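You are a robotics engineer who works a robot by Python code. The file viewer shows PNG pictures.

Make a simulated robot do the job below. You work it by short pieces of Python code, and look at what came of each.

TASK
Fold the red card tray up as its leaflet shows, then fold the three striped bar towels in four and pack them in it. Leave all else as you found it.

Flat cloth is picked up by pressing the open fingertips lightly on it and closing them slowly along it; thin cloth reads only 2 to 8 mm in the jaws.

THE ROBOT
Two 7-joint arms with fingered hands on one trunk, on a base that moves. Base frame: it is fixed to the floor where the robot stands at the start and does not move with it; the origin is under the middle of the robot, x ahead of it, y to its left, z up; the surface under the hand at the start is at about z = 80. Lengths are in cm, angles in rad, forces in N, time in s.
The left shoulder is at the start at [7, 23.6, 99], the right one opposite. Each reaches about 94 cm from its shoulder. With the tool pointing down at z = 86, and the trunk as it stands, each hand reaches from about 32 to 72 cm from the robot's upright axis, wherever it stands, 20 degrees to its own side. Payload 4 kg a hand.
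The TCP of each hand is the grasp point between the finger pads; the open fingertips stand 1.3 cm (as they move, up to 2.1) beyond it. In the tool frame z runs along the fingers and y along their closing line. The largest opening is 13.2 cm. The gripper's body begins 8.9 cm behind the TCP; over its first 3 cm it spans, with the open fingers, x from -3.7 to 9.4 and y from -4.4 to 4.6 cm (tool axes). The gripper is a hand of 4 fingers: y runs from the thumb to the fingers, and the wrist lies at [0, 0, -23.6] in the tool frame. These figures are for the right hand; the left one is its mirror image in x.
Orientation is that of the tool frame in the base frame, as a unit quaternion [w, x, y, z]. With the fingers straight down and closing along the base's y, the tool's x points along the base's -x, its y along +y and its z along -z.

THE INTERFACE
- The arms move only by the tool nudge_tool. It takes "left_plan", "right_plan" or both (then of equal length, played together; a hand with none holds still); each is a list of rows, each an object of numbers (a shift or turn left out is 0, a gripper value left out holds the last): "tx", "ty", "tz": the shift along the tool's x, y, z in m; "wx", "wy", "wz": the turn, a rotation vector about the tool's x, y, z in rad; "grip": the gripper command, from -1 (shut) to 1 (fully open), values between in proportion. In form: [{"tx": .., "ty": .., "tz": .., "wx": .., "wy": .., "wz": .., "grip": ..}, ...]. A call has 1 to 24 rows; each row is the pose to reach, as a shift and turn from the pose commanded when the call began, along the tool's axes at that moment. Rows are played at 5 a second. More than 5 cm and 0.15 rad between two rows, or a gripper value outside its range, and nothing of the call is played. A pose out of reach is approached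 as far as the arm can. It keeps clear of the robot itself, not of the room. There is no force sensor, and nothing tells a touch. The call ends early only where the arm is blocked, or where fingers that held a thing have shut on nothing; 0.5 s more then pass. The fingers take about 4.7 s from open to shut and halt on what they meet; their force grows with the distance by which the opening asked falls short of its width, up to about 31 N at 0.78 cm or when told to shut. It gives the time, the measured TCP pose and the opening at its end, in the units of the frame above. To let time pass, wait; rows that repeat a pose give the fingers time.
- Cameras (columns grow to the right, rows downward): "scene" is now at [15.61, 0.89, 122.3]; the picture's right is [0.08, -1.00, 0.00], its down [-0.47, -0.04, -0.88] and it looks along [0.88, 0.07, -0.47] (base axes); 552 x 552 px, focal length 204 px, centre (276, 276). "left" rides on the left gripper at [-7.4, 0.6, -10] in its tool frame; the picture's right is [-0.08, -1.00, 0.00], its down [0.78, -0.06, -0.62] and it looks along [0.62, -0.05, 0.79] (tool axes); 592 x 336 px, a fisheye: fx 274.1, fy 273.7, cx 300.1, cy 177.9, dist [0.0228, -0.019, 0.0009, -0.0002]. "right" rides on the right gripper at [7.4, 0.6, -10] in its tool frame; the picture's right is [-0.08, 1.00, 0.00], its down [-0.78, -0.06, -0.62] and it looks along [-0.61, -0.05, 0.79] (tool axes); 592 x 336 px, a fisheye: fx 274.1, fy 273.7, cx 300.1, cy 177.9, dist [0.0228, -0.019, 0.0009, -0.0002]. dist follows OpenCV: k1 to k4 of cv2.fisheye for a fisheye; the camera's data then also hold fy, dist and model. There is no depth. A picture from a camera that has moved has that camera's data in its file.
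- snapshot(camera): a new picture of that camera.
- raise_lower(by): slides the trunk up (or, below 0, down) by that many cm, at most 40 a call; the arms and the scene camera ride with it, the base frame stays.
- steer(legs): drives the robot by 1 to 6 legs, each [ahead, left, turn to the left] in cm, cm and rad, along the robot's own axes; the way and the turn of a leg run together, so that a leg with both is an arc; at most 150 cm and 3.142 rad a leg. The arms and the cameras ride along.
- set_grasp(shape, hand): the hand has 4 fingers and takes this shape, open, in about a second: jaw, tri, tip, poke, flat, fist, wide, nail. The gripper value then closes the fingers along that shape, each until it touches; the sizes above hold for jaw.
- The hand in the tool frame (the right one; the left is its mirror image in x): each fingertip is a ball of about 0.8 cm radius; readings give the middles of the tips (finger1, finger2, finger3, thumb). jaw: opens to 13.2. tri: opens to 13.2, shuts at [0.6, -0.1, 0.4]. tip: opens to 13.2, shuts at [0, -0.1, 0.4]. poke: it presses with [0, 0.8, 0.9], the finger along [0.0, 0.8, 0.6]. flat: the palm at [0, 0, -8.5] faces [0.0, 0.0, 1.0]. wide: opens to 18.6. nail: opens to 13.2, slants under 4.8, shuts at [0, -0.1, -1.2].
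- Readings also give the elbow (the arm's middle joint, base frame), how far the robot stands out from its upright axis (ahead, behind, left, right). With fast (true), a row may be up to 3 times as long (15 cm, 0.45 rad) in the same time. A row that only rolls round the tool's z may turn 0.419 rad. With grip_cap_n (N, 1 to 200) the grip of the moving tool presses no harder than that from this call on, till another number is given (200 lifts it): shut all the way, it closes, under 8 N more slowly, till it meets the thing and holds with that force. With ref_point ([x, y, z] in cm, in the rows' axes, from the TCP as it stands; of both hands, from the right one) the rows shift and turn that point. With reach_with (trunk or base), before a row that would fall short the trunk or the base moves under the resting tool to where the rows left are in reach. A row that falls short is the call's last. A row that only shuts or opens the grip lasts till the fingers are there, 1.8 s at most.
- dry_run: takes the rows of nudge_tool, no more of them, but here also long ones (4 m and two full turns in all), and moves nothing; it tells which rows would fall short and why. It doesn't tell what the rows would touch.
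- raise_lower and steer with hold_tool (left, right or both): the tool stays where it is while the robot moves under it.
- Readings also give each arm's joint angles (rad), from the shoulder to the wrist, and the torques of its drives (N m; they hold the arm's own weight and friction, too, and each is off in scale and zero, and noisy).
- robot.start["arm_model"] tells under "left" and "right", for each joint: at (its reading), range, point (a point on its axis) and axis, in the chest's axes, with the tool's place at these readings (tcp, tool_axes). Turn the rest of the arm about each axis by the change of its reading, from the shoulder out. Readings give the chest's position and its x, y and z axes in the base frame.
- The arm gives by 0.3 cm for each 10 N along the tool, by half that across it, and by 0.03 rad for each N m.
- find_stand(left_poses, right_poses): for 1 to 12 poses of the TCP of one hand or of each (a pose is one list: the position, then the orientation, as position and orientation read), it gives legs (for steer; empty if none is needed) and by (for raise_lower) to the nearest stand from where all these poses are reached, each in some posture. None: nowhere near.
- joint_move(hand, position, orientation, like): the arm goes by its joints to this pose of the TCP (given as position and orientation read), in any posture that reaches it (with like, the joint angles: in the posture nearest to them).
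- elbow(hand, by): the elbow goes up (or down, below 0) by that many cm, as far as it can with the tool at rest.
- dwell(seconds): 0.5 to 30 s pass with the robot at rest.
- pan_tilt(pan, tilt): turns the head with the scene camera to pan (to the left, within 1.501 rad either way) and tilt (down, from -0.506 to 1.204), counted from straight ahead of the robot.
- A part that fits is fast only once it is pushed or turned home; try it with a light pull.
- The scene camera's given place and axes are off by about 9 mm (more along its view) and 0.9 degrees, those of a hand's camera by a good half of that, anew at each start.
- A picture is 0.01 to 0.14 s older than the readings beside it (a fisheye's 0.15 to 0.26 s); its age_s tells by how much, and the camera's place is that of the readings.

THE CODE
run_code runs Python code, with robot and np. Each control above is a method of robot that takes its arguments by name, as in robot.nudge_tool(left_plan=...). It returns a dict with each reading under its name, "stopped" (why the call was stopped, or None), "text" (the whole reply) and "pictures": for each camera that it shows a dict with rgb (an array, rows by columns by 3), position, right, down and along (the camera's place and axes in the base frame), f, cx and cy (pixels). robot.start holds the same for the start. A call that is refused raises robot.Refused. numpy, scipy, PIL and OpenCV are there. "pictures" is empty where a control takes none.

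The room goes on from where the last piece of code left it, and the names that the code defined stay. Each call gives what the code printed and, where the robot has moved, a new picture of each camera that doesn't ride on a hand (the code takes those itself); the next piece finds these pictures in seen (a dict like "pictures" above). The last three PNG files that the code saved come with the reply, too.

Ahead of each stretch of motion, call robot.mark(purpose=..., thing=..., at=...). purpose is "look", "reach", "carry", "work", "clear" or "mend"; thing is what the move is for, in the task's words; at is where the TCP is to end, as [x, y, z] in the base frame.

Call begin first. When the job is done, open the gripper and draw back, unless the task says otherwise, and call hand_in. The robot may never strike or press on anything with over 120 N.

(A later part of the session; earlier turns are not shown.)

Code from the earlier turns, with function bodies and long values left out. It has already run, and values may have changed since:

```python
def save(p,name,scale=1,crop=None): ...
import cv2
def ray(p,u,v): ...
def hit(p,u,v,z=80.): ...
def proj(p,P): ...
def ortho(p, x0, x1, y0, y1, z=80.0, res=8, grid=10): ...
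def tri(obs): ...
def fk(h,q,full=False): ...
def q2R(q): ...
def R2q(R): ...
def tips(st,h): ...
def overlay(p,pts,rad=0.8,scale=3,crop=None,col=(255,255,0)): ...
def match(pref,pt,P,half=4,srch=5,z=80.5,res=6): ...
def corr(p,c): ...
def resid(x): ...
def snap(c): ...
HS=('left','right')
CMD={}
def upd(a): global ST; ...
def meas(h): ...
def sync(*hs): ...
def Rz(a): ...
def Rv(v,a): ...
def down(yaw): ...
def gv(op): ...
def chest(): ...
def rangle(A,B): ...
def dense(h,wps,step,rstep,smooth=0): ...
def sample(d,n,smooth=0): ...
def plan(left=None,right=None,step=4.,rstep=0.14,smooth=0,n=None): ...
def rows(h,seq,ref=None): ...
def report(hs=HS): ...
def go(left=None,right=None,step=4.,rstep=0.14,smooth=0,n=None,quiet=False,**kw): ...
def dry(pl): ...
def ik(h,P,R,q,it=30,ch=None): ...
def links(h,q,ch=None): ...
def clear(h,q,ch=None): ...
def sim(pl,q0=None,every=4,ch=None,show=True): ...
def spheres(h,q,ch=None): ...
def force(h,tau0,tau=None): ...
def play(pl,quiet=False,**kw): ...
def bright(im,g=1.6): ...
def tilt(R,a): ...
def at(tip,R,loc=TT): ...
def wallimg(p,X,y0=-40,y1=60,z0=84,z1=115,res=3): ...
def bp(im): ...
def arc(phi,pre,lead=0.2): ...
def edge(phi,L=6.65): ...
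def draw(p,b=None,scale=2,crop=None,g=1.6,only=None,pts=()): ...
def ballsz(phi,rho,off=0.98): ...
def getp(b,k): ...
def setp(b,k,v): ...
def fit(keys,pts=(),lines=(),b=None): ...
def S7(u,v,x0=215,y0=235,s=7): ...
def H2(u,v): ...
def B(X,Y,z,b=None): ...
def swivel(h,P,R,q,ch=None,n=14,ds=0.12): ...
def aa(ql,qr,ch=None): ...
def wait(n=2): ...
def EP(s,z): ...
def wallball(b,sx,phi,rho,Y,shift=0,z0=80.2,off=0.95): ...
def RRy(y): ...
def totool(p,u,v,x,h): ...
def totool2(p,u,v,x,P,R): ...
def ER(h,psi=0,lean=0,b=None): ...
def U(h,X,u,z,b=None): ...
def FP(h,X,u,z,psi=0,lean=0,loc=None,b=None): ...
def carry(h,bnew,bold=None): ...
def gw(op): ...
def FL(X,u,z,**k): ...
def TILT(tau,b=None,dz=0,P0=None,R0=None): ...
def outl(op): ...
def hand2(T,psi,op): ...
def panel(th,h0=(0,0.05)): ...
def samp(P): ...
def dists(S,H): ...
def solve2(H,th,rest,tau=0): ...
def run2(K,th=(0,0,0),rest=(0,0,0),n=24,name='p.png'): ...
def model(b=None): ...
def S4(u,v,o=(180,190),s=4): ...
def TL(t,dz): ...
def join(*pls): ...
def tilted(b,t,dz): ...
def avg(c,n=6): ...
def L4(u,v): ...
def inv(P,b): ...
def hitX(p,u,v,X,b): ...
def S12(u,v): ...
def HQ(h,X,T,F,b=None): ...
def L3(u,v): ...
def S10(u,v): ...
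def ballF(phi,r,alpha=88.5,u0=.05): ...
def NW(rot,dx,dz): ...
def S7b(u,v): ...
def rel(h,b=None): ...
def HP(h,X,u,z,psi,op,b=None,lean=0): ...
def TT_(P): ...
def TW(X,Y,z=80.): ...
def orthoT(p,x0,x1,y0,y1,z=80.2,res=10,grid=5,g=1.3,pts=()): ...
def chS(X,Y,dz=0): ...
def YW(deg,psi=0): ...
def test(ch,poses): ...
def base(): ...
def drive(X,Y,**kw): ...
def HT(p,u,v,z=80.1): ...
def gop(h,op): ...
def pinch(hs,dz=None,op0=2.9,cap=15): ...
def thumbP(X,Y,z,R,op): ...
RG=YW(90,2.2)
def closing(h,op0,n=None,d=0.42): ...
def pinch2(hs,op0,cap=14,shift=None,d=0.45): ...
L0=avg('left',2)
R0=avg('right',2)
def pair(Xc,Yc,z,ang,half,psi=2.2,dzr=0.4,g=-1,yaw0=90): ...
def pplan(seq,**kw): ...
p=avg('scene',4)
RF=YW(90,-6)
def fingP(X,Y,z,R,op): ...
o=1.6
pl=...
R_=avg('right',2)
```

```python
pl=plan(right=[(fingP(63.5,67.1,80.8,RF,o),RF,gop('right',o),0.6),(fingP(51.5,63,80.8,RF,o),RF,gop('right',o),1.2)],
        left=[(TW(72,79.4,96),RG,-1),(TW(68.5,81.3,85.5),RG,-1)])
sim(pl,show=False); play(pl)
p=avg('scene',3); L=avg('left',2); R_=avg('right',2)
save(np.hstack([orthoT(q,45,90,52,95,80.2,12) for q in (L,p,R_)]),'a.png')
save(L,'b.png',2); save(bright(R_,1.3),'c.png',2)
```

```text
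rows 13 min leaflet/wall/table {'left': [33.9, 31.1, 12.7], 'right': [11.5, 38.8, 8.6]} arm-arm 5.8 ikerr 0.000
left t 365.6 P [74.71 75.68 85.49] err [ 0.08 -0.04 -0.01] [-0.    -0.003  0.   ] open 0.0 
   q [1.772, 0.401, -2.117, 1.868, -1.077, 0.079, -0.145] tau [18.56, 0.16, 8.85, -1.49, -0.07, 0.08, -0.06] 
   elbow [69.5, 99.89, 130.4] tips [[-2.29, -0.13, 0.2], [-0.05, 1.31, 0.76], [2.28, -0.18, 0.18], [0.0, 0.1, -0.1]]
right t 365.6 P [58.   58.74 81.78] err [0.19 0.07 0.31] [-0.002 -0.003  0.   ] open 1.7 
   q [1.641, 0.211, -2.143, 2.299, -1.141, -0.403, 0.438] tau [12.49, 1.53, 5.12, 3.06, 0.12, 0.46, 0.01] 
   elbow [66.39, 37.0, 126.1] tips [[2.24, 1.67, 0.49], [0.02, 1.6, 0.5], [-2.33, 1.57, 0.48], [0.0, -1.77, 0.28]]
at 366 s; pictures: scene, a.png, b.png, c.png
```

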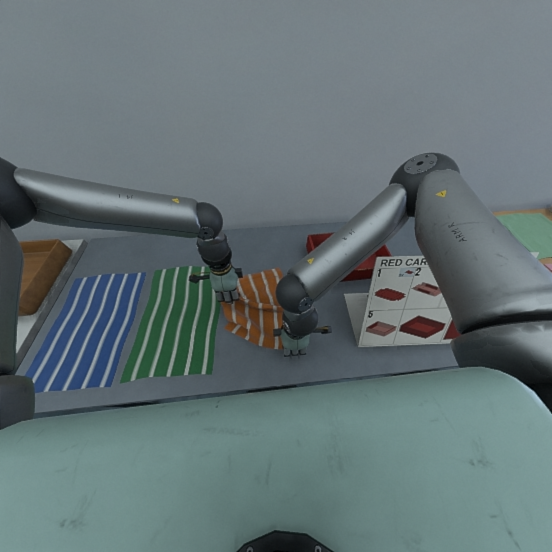

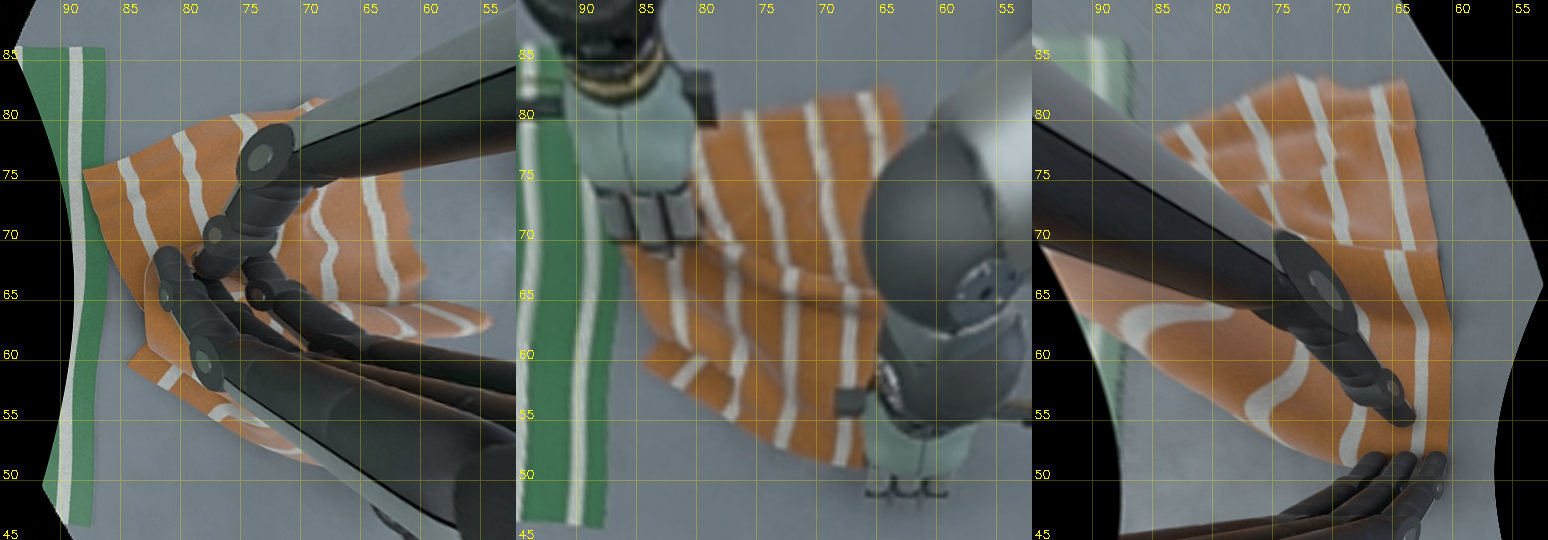

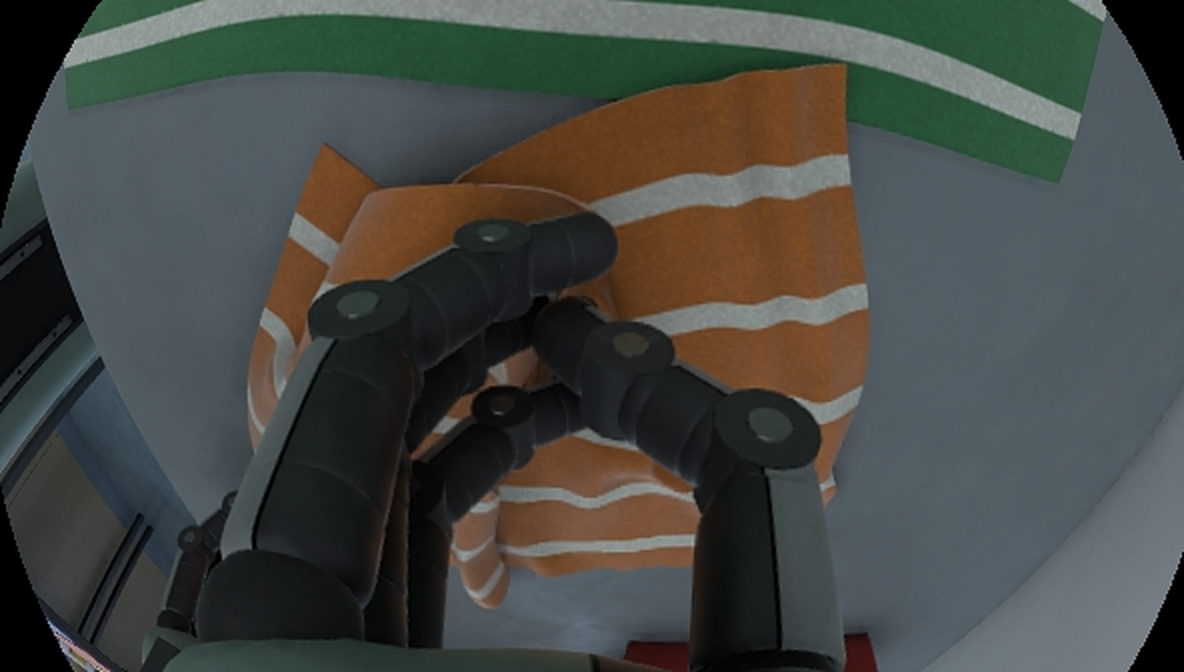

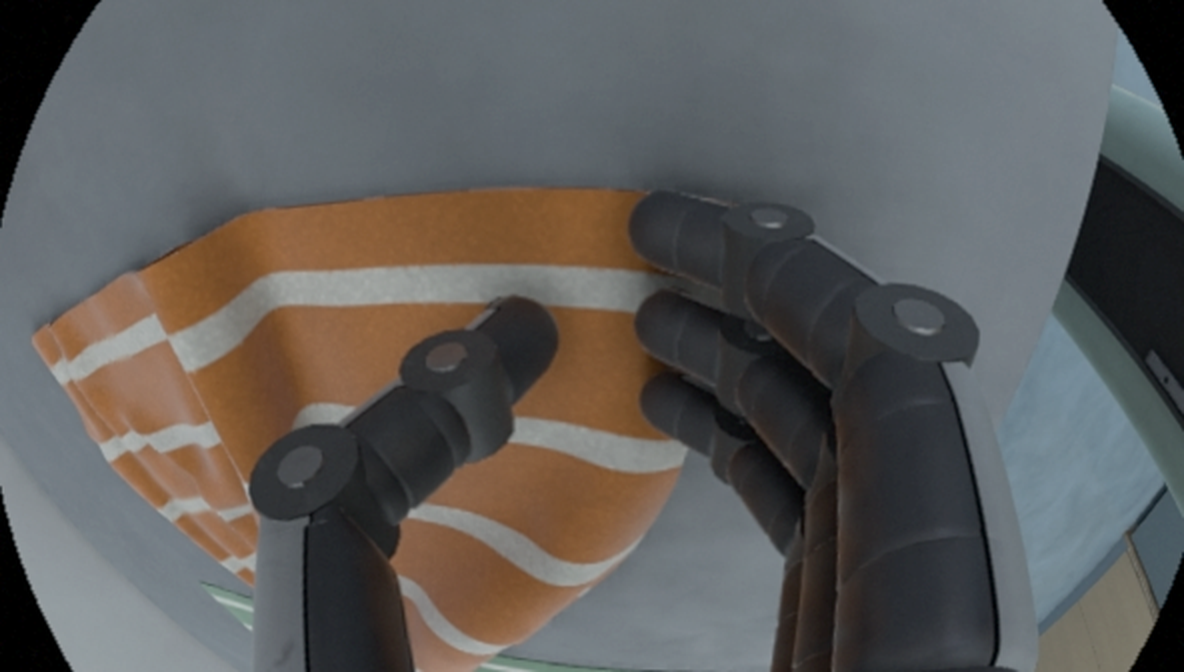

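```python
robot.mark(purpose='mend',thing='orange striped bar towel (see how it lies, hands to its near edge)',at=TW(58,72,91).tolist())
pl=plan(right=[(TW(53.2,62.8,84.5),RF,gop('right',2.6),1.2),(TW(54,61.5,91),RG,gop('right',6))],
        left=[(TW(68.5,81.3,88.5),RG,gop('left',2.0),1.2),(TW(63,82,92),RG,gop('left',6))],step=2)
sim(pl,show=False); play(pl)
p=avg('scene',4); L=avg('left',3); R_=avg('right',3)
save(np.hstack([orthoT(q,45,90,52,95,80.2,12) for q in (L,p,R_)]),'a.png')
save(L,'b.png',2); save(bright(R_,1.3),'c.png',2)
```

```text
rows 11 min leaflet/wall/table {'left': [35.3, 34.8, 13.5], 'right': [11.3, 38.9, 9.3]} arm-arm 12.1 ikerr 0.000
left t 368.9 P [69.25 76.84 92.01] err [ 0.05 -0.    0.01] [-0.002 -0.002  0.   ] open 5.94 
   q [1.892, 0.497, -2.026, 2.142, -1.171, 0.115, 0.024] tau [17.13, -0.05, 8.7, -1.34, -0.03, -0.02, -0.04] 
   elbow [67.7, 103.02, 134.2] tips [[-2.38, 3.82, 0.47], [-0.01, 3.77, 0.45], [2.28, 3.8, 0.51], [0.03, -3.87, 0.29]]
right t 368.9 P [58.66 57.1  91.  ] err [ 0.03 -0.01  0.  ] [-0.007 -0.004  0.003] open 5.92 
   q [1.852, 0.38, -1.981, 2.372, -1.169, 0.003, 0.36] tau [16.06, 1.07, 8.18, 0.51, 0.07, 0.03, 0.01] 
   elbow [63.82, 31.6, 133.49] tips [[2.34, 3.76, 0.5], [-0.01, 3.75, 0.53], [-2.26, 3.73, 0.48], [0.03, -3.93, 0.27]]
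at 369 s; pictures: scene, a.png, b.png, c.png
```

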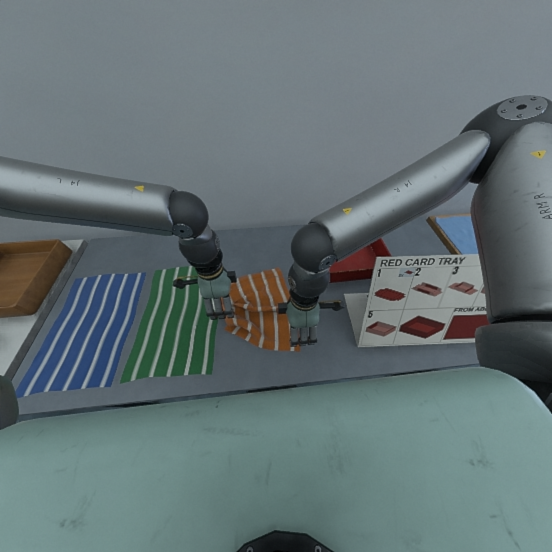

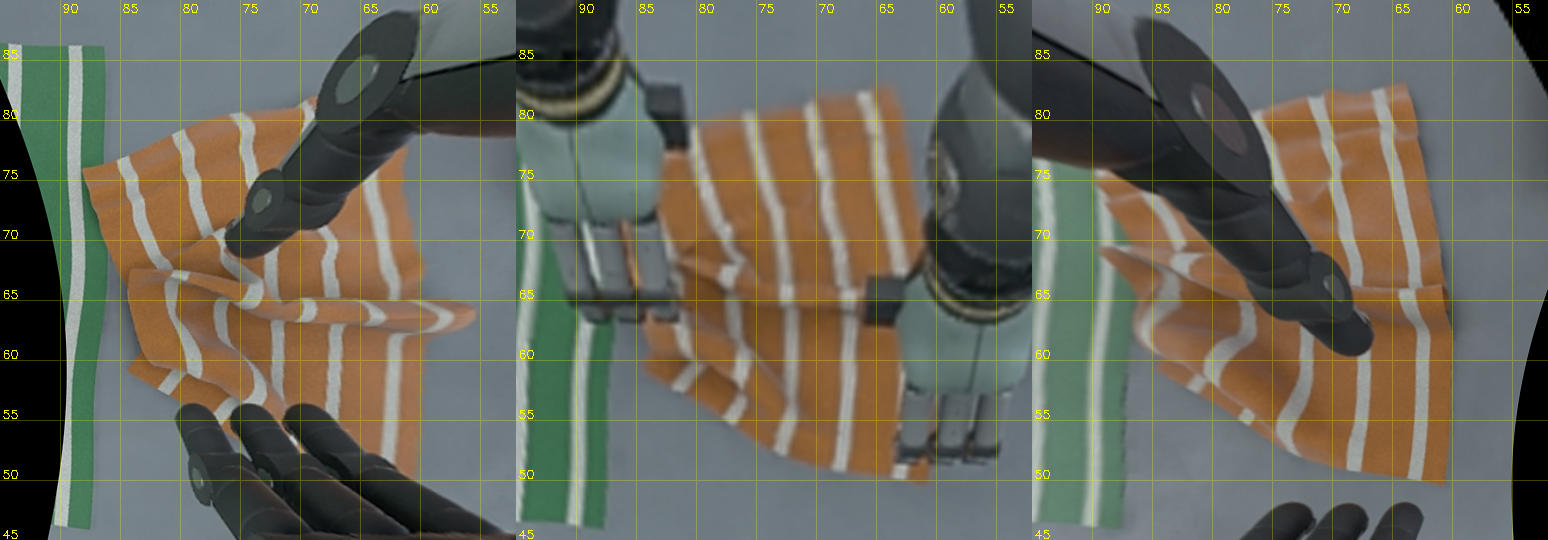

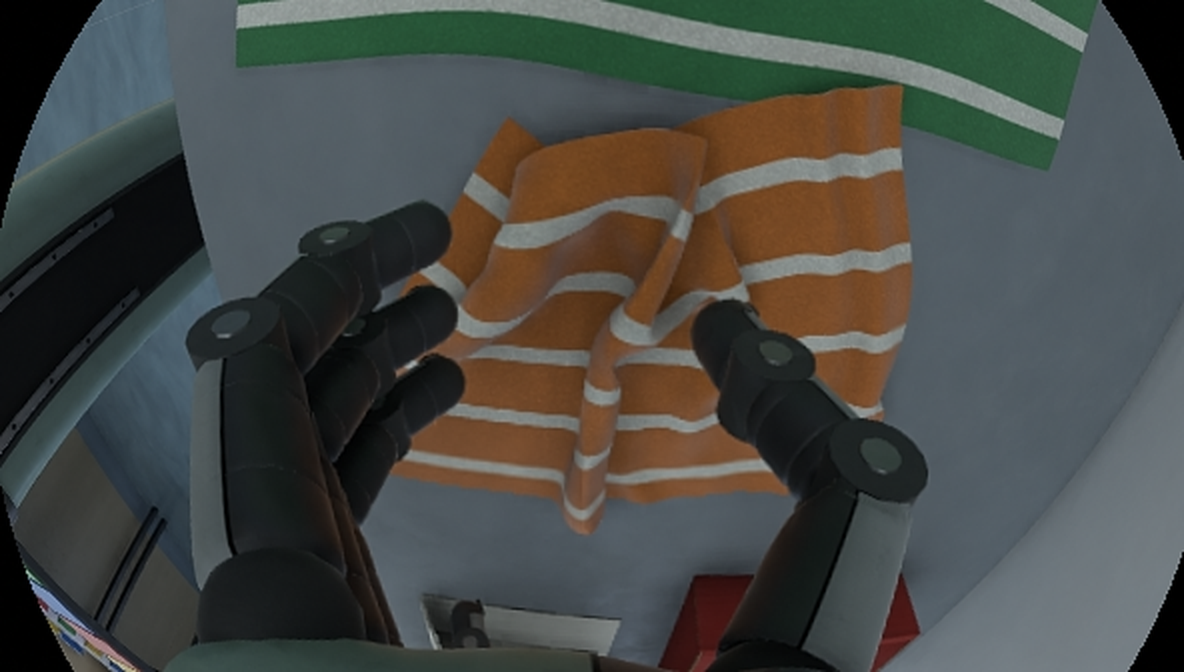

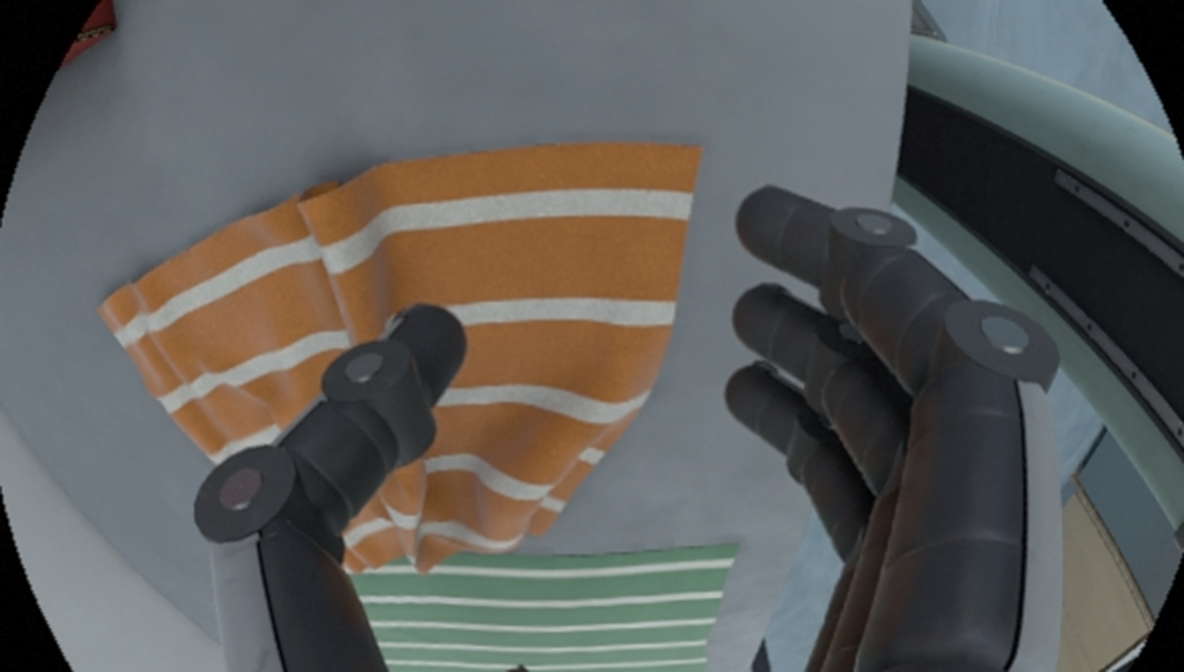

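```python
RT=YW(90,12); o=3.0
robot.mark(purpose='mend',thing='orange striped bar towel (spread the near corners)',at=TW(47.5,71,81.5).tolist())
W={'left':[(thumbP(58.0,81.2,84,RT,o),RT,gop('left',o),2.4),(thumbP(58.5,81.1,81.6,RT,o),RT,gop('left',o),1.3),(thumbP(58.5,81.1,80.45,RT,o),RT,gop('left',o),0.6)],
   'right':[(thumbP(51.4,63.2,84,RT,o),RT,gop('right',o),2.4),(thumbP(51.4,63.2,82,RT,o),RT,gop('right',o),1.3),(thumbP(51.4,63.2,80.85,RT,o),RT,gop('right',o),0.6)]}
pa=plan(**W); sim(pa,show=False); play(pa)
L0=snap('left')
W={'left':[(thumbP(49.6,81.3,80.45,RT,o),RT,gop('left',o),1.2)],'right':[(thumbP(49.9,61.3,80.85,RT,o),RT,gop('right',o),1.2)]}
pa=plan(**W); sim(pa,every=99); play(pa)
p=avg('scene',3); L=avg('left',2); R_=avg('right',2)
save(np.hstack([orthoT(q,42,90,52,95,80.2,12) for q in (L,p,R_)]),'a.png')
save(L0,'b.png',2); save(L,'c.png',2)
```

```text
rows 10 min leaflet/wall/table {'left': [34.3, 40.6, 8.3], 'right': [10.2, 39.4, 8.7]} arm-arm 8.9 ikerr 0.000
left t 371.3 P [62.61 76.46 81.65] err [ 0.25 -0.01  0.33] [ 0.001 -0.015  0.001] open 2.98 
   q [1.653, 0.421, -2.129, 2.07, -1.066, 0.016, 0.014] tau [12.25, -0.37, 4.4, 0.28, 0.51, 0.53, -0.02] 
   elbow [69.69, 100.52, 126.6] tips [[-2.31, 2.32, 0.61], [-0.01, 2.26, 0.64], [2.3, 2.29, 0.58], [0.01, -2.18, 0.2]]
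right t 371.3 P [54.08 59.15 81.98] err [ 0.19 -0.03  0.26] [-0.004 -0.01   0.003] open 3.04 
   q [1.614, 0.297, -2.1, 2.215, -1.072, -0.075, 0.264] tau [13.35, 0.78, 7.11, 2.08, 0.67, 0.15, -0.01] 
   elbow [65.7, 34.19, 125.39] tips [[2.28, 2.29, 0.54], [-0.02, 2.29, 0.53], [-2.3, 2.31, 0.46], [-0.04, -2.18, 0.18]]
7 left [ 1.59  0.41 -2.15  2.29 -1.06 -0.14  0.21] e0.000 elbow [ 70. 100. 125.] clr [34.7 40.6  8.3]
7 right [ 1.6   0.35 -2.13  2.27 -1.06 -0.11  0.26] e0.000 elbow [ 65.  32. 125.] clr [ 9.8 39.9  8.7]
rows 8 min leaflet/wall/table {'left': [34.3, 40.6, 8.3], 'right': [9.8, 39.6, 8.7]} arm-arm 8.9 ikerr 0.000
left t 373.4 P [53.84 77.23 81.88] err [ 0.34 -0.14  0.56] [-0.008 -0.023  0.   ] open 2.96 
   q [1.609, 0.407, -2.14, 2.321, -1.07, -0.162, 0.243] tau [8.51, -0.87, 1.12, 0.44, 0.31, 1.03, -0.04] 
   elbow [69.79, 100.01, 125.1] tips [[-2.31, 2.32, 0.61], [-0.01, 2.26, 0.64], [2.3, 2.29, 0.58], [0.03, -2.49, 0.39]]
right t 373.4 P [52.44 57.48 82.14] err [0.2  0.08 0.42] [ 0.001 -0.014  0.007] open 3.1 
   q [1.614, 0.344, -2.119, 2.286, -1.07, -0.122, 0.272] tau [12.34, 1.49, 4.21, 1.88, -0.6, 0.47, 0.09] 
   elbow [65.2, 32.59, 125.31] tips [[2.28, 2.29, 0.54], [-0.02, 2.29, 0.53], [-2.3, 2.31, 0.46], [-0.01, -2.44, 0.36]]
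at 374 s; pictures: scene, a.png, b.png, c.png
```

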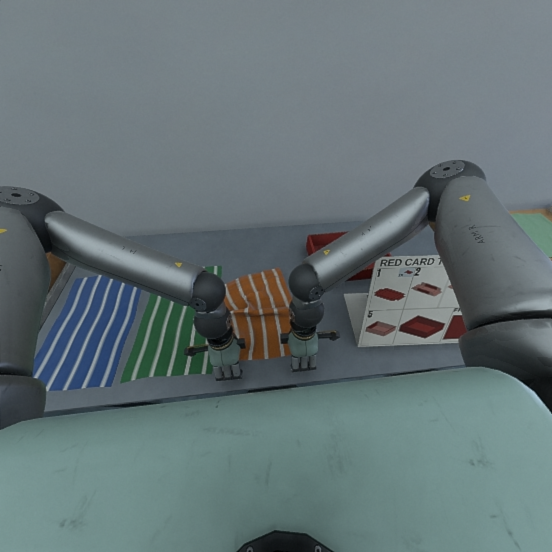

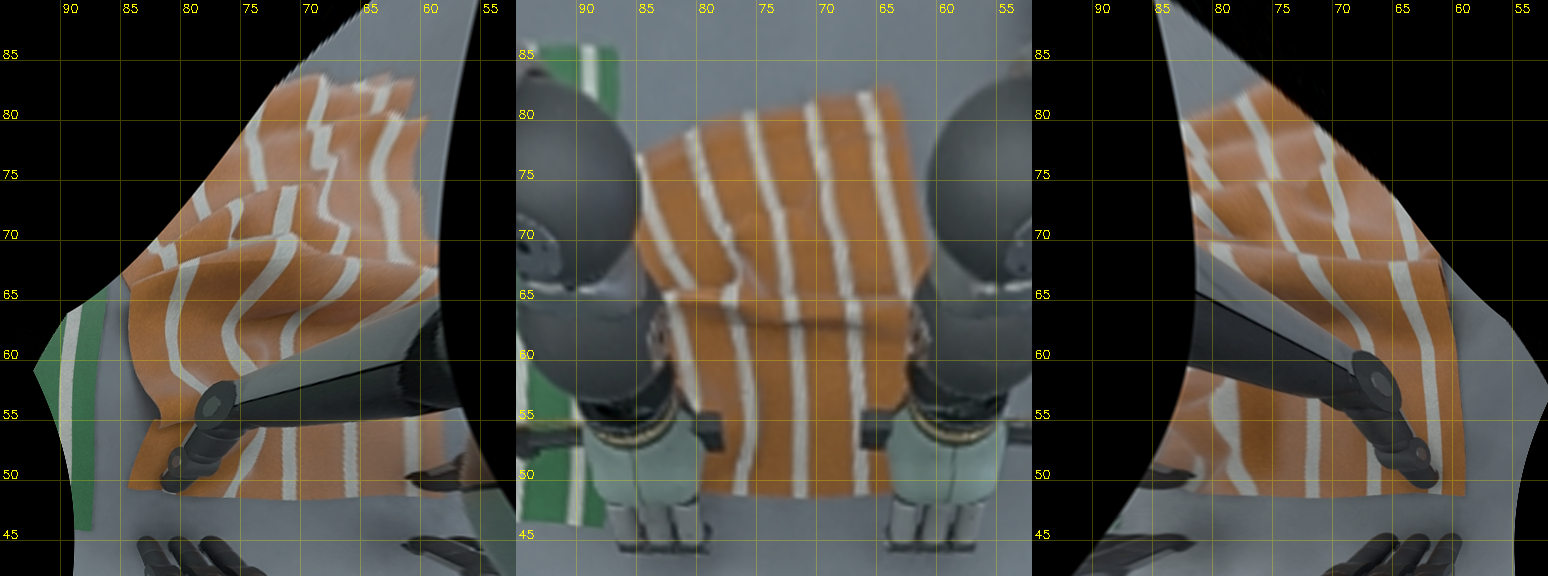

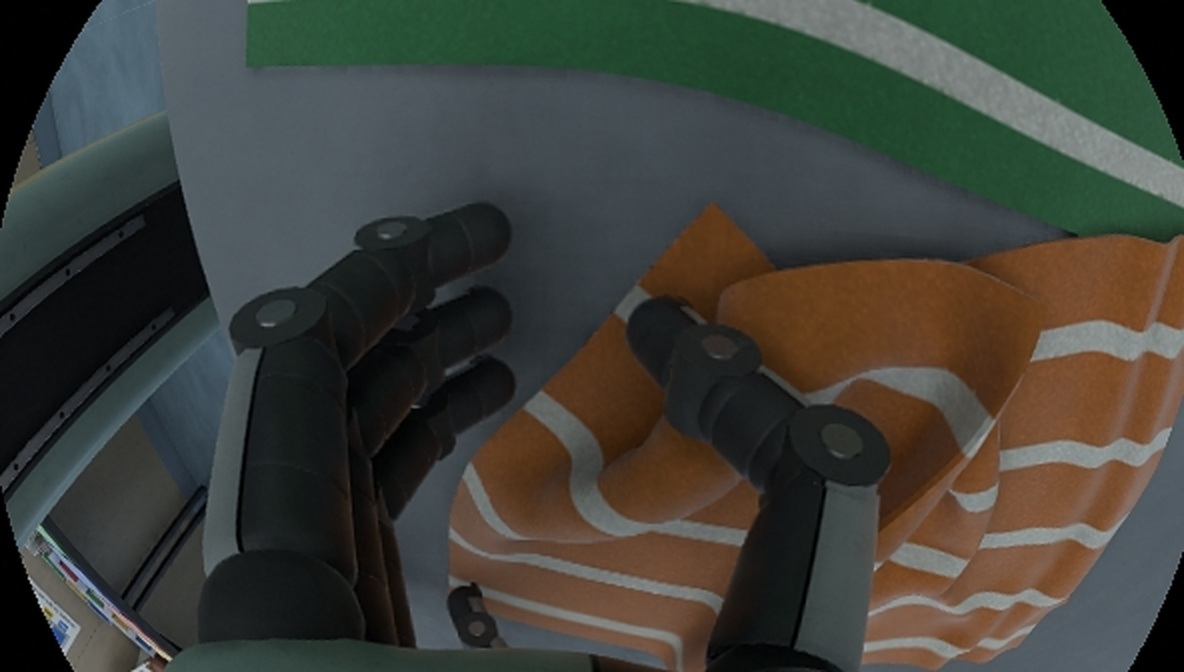

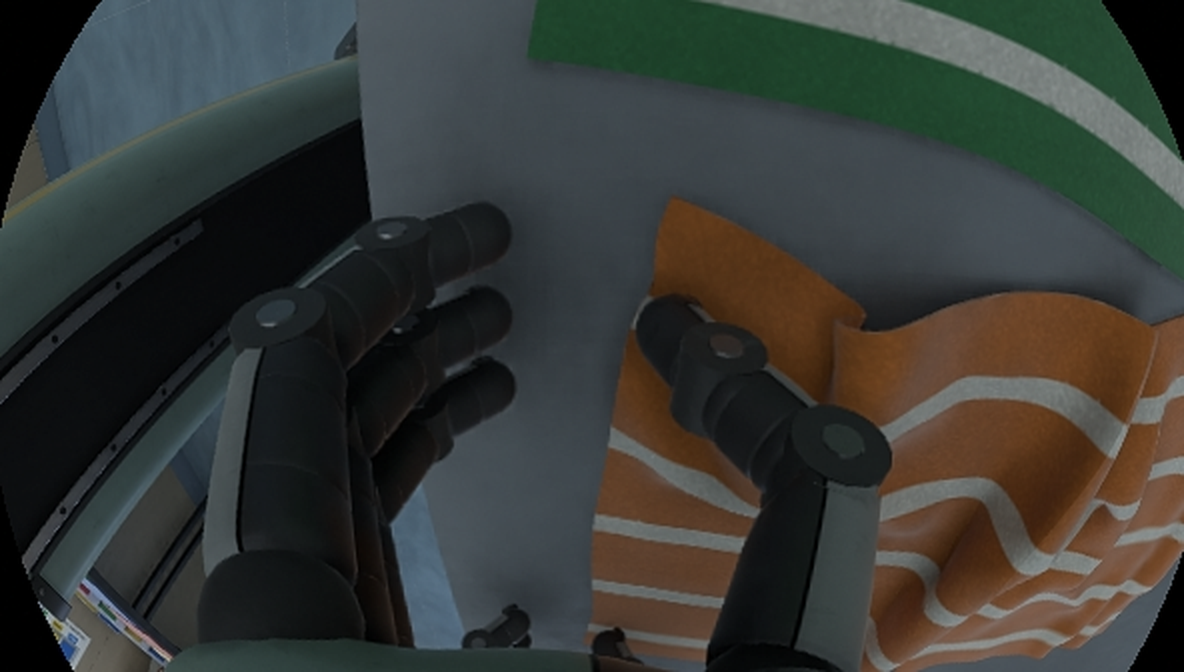

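```python
o=1.6
RFl=YW(108,-6); RFr=YW(97,-6)
robot.mark(purpose='mend',thing='orange striped bar towel (draw the far corners out)',at=TW(89,69.5,81.5).tolist())
W={'left':[(TW(48.5,81.3,85.5),RT,gop('left',3),2.0),(TW(58,81.5,89),YW(95,5),gop('left',o)),(TW(72,82,88),YW(104,-3),gop('left',o)),(fingP(76.9,81.9,83,RFl,o),RFl,gop('left',o),2.5),(fingP(76.9,81.9,80.6,RFl,o),RFl,gop('left',o),0.9)],
   'right':[(TW(49,61.3,86),RT,gop('right',3),2.0),(TW(60,62.5,89),YW(92,5),gop('right',o)),(TW(76,65,88),YW(95,-3),gop('right',o)),(fingP(80.6,65.6,83.4,RFr,o),RFr,gop('right',o),2.5),(fingP(80.6,65.6,80.95,RFr,o),RFr,gop('right',o),0.9)]}
pa=plan(**W,step=4); sim(pa,show=False); play(pa)
L0=snap('left'); R0=snap('right')
save(np.hstack([orthoT(q,60,95,52,95,80.2,12) for q in (L0,R0)]),'a.png')
```

```text
rows 15 min leaflet/wall/table {'left': [34.9, 26.9, 8.4], 'right': [10.4, 23.1, 8.8]} arm-arm 5.8 ikerr 0.000
left t 377.1 P [84.58 76.01 81.4 ] err [ 0.02 -0.01  0.13] [-0.002 -0.002  0.002] open 1.61 
   q [1.677, 0.323, -2.157, 1.562, -1.016, -0.003, -0.014] tau [19.28, -0.33, 7.74, -1.89, 0.05, -0.05, -0.13] 
   elbow [70.4, 97.19, 127.18] tips [[-2.34, 1.64, 0.47], [-0.04, 1.65, 0.54], [2.27, 1.54, 0.65], [-0.02, -1.8, 0.33]]
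right t 377.1 P [87.07 59.24 81.74] err [0.05 0.05 0.12] [-0.002 -0.    -0.002] open 1.78 
   q [1.665, 0.11, -2.173, 1.312, -0.97, 0.134, -0.443] tau [21.94, 1.34, 8.41, -1.42, 0.25, -0.01, 0.02] 
   elbow [66.99, 40.39, 126.81] tips [[2.29, 1.63, 0.57], [0.01, 1.54, 0.49], [-2.34, 1.54, 0.45], [-0.02, -1.75, 0.29]]
at 377 s; pictures: scene, a.png
```

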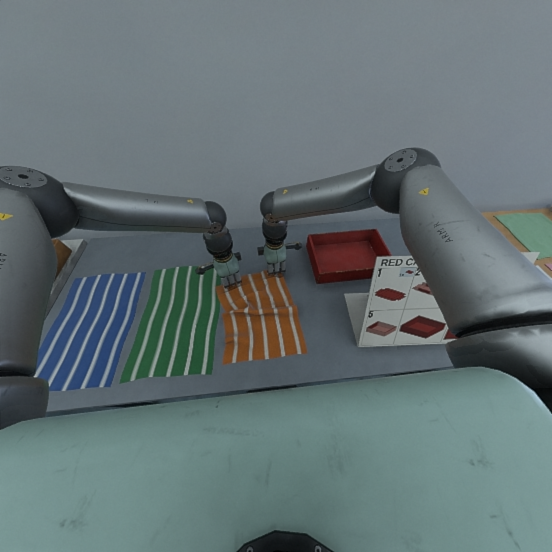

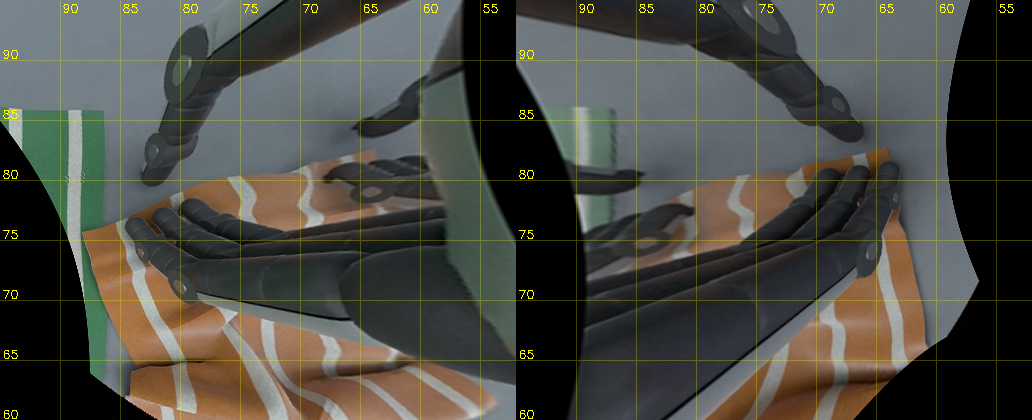

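```python
W={'left':[(fingP(77.5,81.7,80.5,RFl,o),RFl,gop('left',o),0.6),(fingP(88.4,78.2,80.5,RF,o),RF,gop('left',o),1.3)],
   'right':[(fingP(81,65.4,80.85,RFr,o),RFr,gop('right',o),0.6),(fingP(88.2,60.9,80.85,RF,o),RF,gop('right',o),1.3)]}
pa=plan(**W); sim(pa,show=False); play(pa)
p=avg('scene',3); L=avg('left',2); R_=avg('right',2)
save(np.hstack([orthoT(q,45,95,52,92,80.2,12) for q in (L,p,R_)]),'a.png')
save(L,'b.png',2); save(R_,'c.png',2)
```

```text
rows 11 min leaflet/wall/table {'left': [35.9, 15.3, 8.3], 'right': [12.3, 15.5, 8.6]} arm-arm 4.5 ikerr 0.000
left t 380.3 P [95.89 70.93 81.27] err [ 0.11 -0.02  0.1 ] [ 0.001 -0.     0.   ] open 1.68 
   q [1.567, 0.023, -2.189, 0.862, -1.007, 0.295, -0.609] tau [22.9, 0.47, 4.49, -3.51, -0.16, -0.18, -0.06] 
   elbow [70.6, 86.79, 123.59] tips [[-2.34, 1.64, 0.47], [-0.04, 1.65, 0.54], [2.35, 1.68, 0.51], [-0.02, -1.8, 0.33]]
right t 380.3 P [94.36 53.72 81.74] err [ 0.13 -0.    0.22] [ 0.001 -0.     0.006] open 1.73 
   q [1.592, 0.07, -2.196, 0.929, -0.993, 0.286, -0.604] tau [22.42, 1.12, 5.87, -2.18, -0.05, -0.37, 0.03] 
   elbow [67.09, 41.81, 124.41] tips [[2.29, 1.63, 0.57], [0.01, 1.54, 0.49], [-2.24, 1.6, 0.44], [-0.02, -1.75, 0.29]]
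at 380 s; pictures: scene, a.png, b.png, c.png
```

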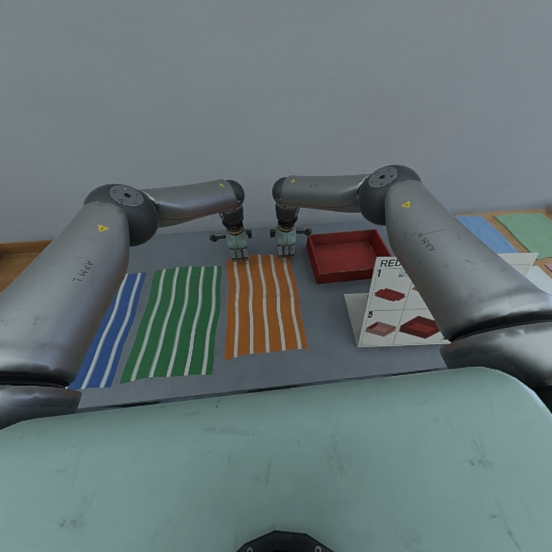

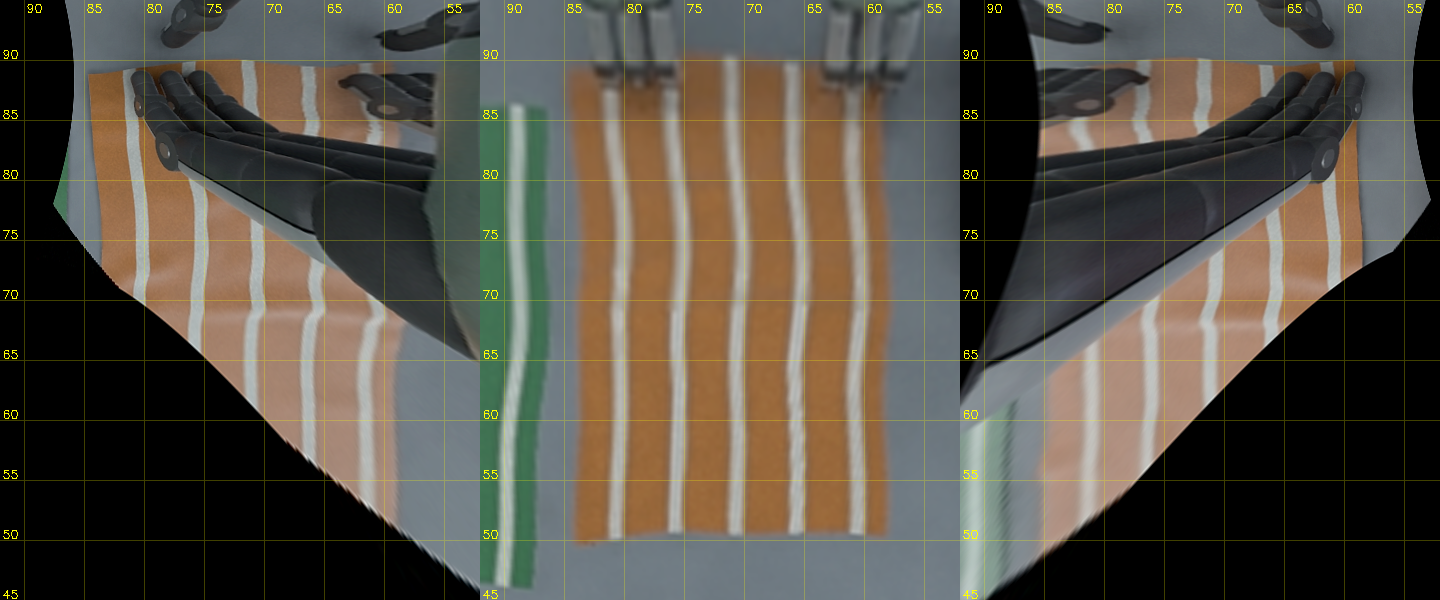

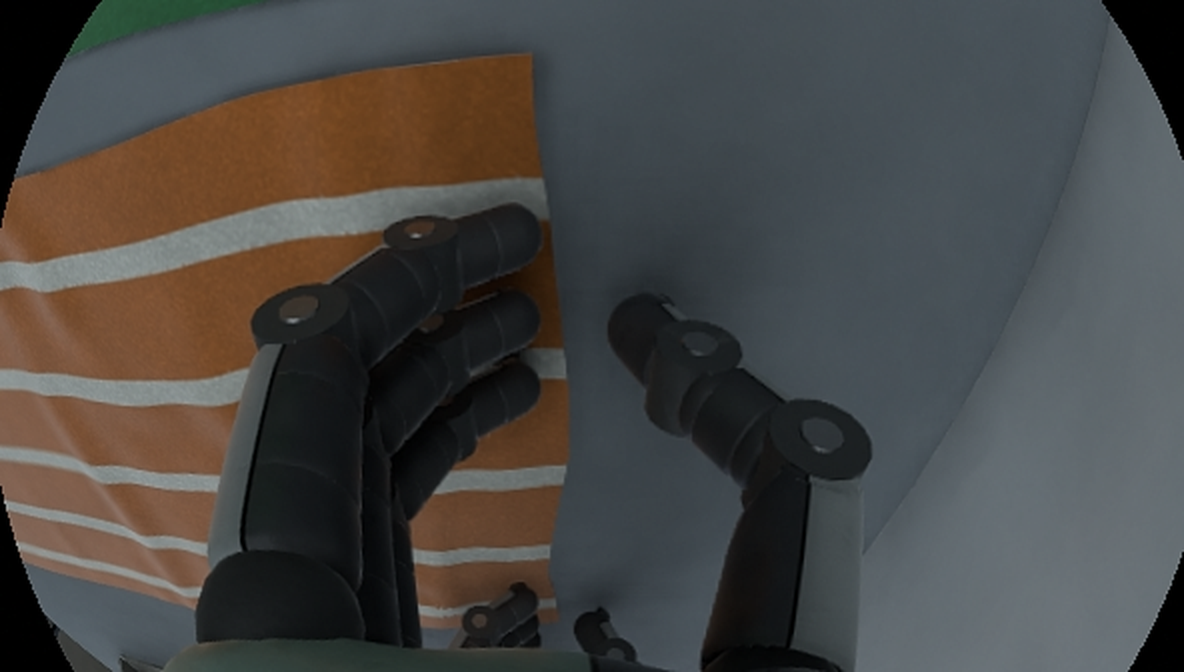

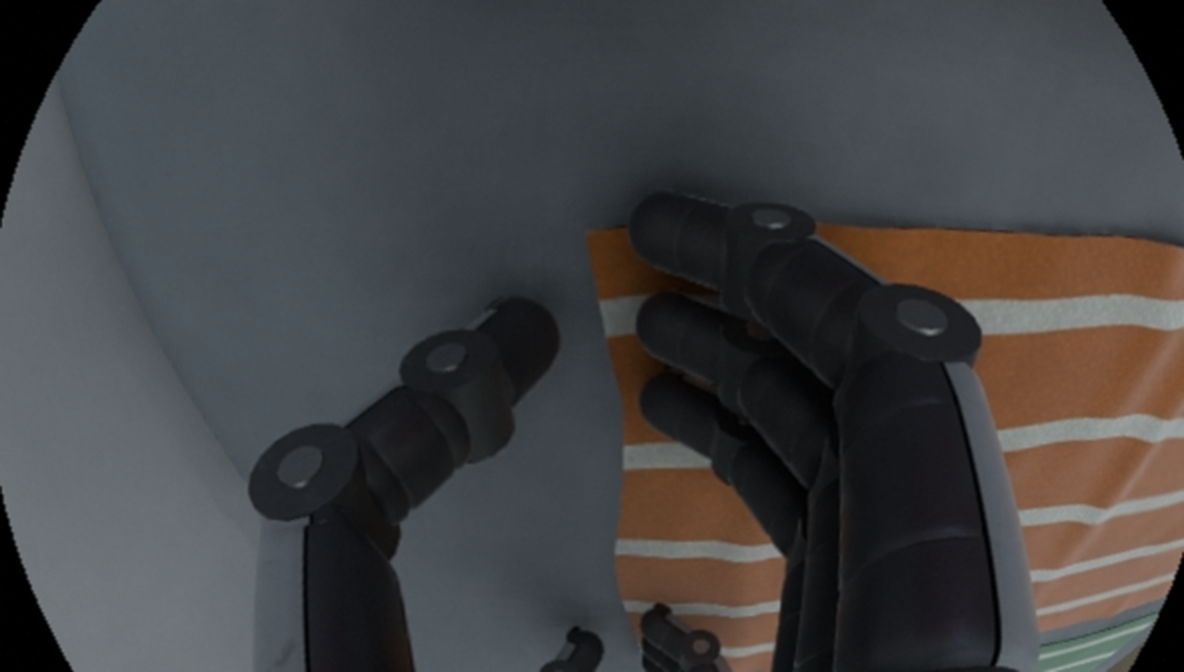

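```python
op=5.3; Xm=69.5
robot.mark(purpose='reach',thing='orange striped bar towel (mid-line)',at=TW(Xm,71,81).tolist())
W={'left':[(TW(89.3,78.4,84),RF,gop('left',2.4),1.6),(TW(82,79.3,86),RG,gop('left',op)),(TW(71,80.4,85.3),RG,gop('left',op)),(TW(Xm,80.4,82.6),RG,gop('left',op),1.6),(TW(Xm,80.4,81.02),RG,gop('left',op),0.7)],
   'right':[(TW(89.1,61,84.4),RF,gop('right',2.4),1.6),(TW(82,61.2,86.4),RG,gop('right',op)),(TW(71,61.5,85.7),RG,gop('right',op)),(TW(Xm,61.5,83),RG,gop('right',op),1.6),(TW(Xm,61.5,81.42),RG,gop('right',op),0.7)]}
pa=plan(**W,step=3.2); sim(pa,show=False); play(pa)
L0=avg('left',2); R0=avg('right',2); p0=snap('scene')
robot.mark(purpose='work',thing='orange striped bar towel (pinch the mid-line)',at=TW(Xm,71,81).tolist())
def closeto(hs,ops,dP=None,cap=12):
    dP=dP or {}; n=len(ops)
    pl={h:[(CMD[h][0]+np.array(dP.get(h,[0,0,0]))*(i+1)/n,CMD[h][1],gop(h,o) if o>0 else -1.) for i,o in enumerate(ops)] for h in hs}
    return play(pl,grip_cap_n=cap)
closeto(HS,[4.9,4.5,4.1,3.7,3.3])
L=avg('left',2); R_=avg('right',2)
save(np.hstack([orthoT(q,45,95,52,92,80.2,12) for q in (L0,p0,R0)]),'a.png')
save(L,'b.png',2); save(bright(R_,1.3),'c.png',2)
```

```text
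rows 15 min leaflet/wall/table {'left': [34.7, 15.7, 8.2], 'right': [10.0, 15.8, 8.6]} arm-arm 4.9 ikerr 0.000
left t 383.7 P [75.62 74.8  81.29] err [0.07 0.06 0.27] [ 0.001 -0.01   0.   ] open 5.18 
   q [1.635, 0.379, -2.07, 1.758, -1.1, -0.002, -0.213] tau [15.86, 0.21, 6.88, -0.69, 0.27, 0.22, -0.04] 
   elbow [70.09, 99.0, 125.9] tips [[-2.32, 3.42, 0.5], [0.02, 3.38, 0.48], [2.3, 3.35, 0.52], [0.01, -3.52, 0.3]]
right t 383.7 P [74.12 55.89 81.64] err [ 0.04 -0.01  0.22] [-0.006 -0.006  0.   ] open 5.26 
   q [1.642, 0.34, -2.068, 1.744, -1.103, 0.016, -0.187] tau [18.3, 0.82, 8.14, 0.53, 0.27, 0.19, 0.0] 
   elbow [65.2, 32.81, 126.2] tips [[2.32, 3.38, 0.48], [0.0, 3.41, 0.48], [-2.3, 3.38, 0.43], [-0.04, -3.63, 0.3]]
left t 385.6 P [75.54 74.81 81.11] err [-0.01  0.07  0.09] [ 0.001 -0.004 -0.003] open 2.68 
   q [1.632, 0.377, -2.072, 1.752, -1.1, 0.005, -0.218] tau [18.24, -0.25, 8.09, -0.95, 0.01, 0.02, -0.07] 
   elbow [70.09, 98.91, 125.8] tips [[-2.28, 2.18, 0.38], [-0.04, 2.11, 0.49], [2.31, 2.08, 0.42], [-0.02, -1.69, 0.15]]
right t 385.6 P [74.05 55.92 81.66] err [-0.03  0.02  0.24] [-0.004 -0.004  0.   ] open 3.2 
   q [1.644, 0.34, -2.068, 1.745, -1.103, 0.017, -0.187] tau [19.25, 1.95, 8.06, 0.32, 0.11, -0.36, 0.09] 
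   elbow [65.2, 32.81, 126.2] tips [[2.23, 2.38, 0.56], [-0.08, 2.43, 0.55], [-2.25, 2.4, 0.5], [-0.03, -2.54, 0.3]]
at 386 s; pictures: scene, a.png, b.png, c.png
```

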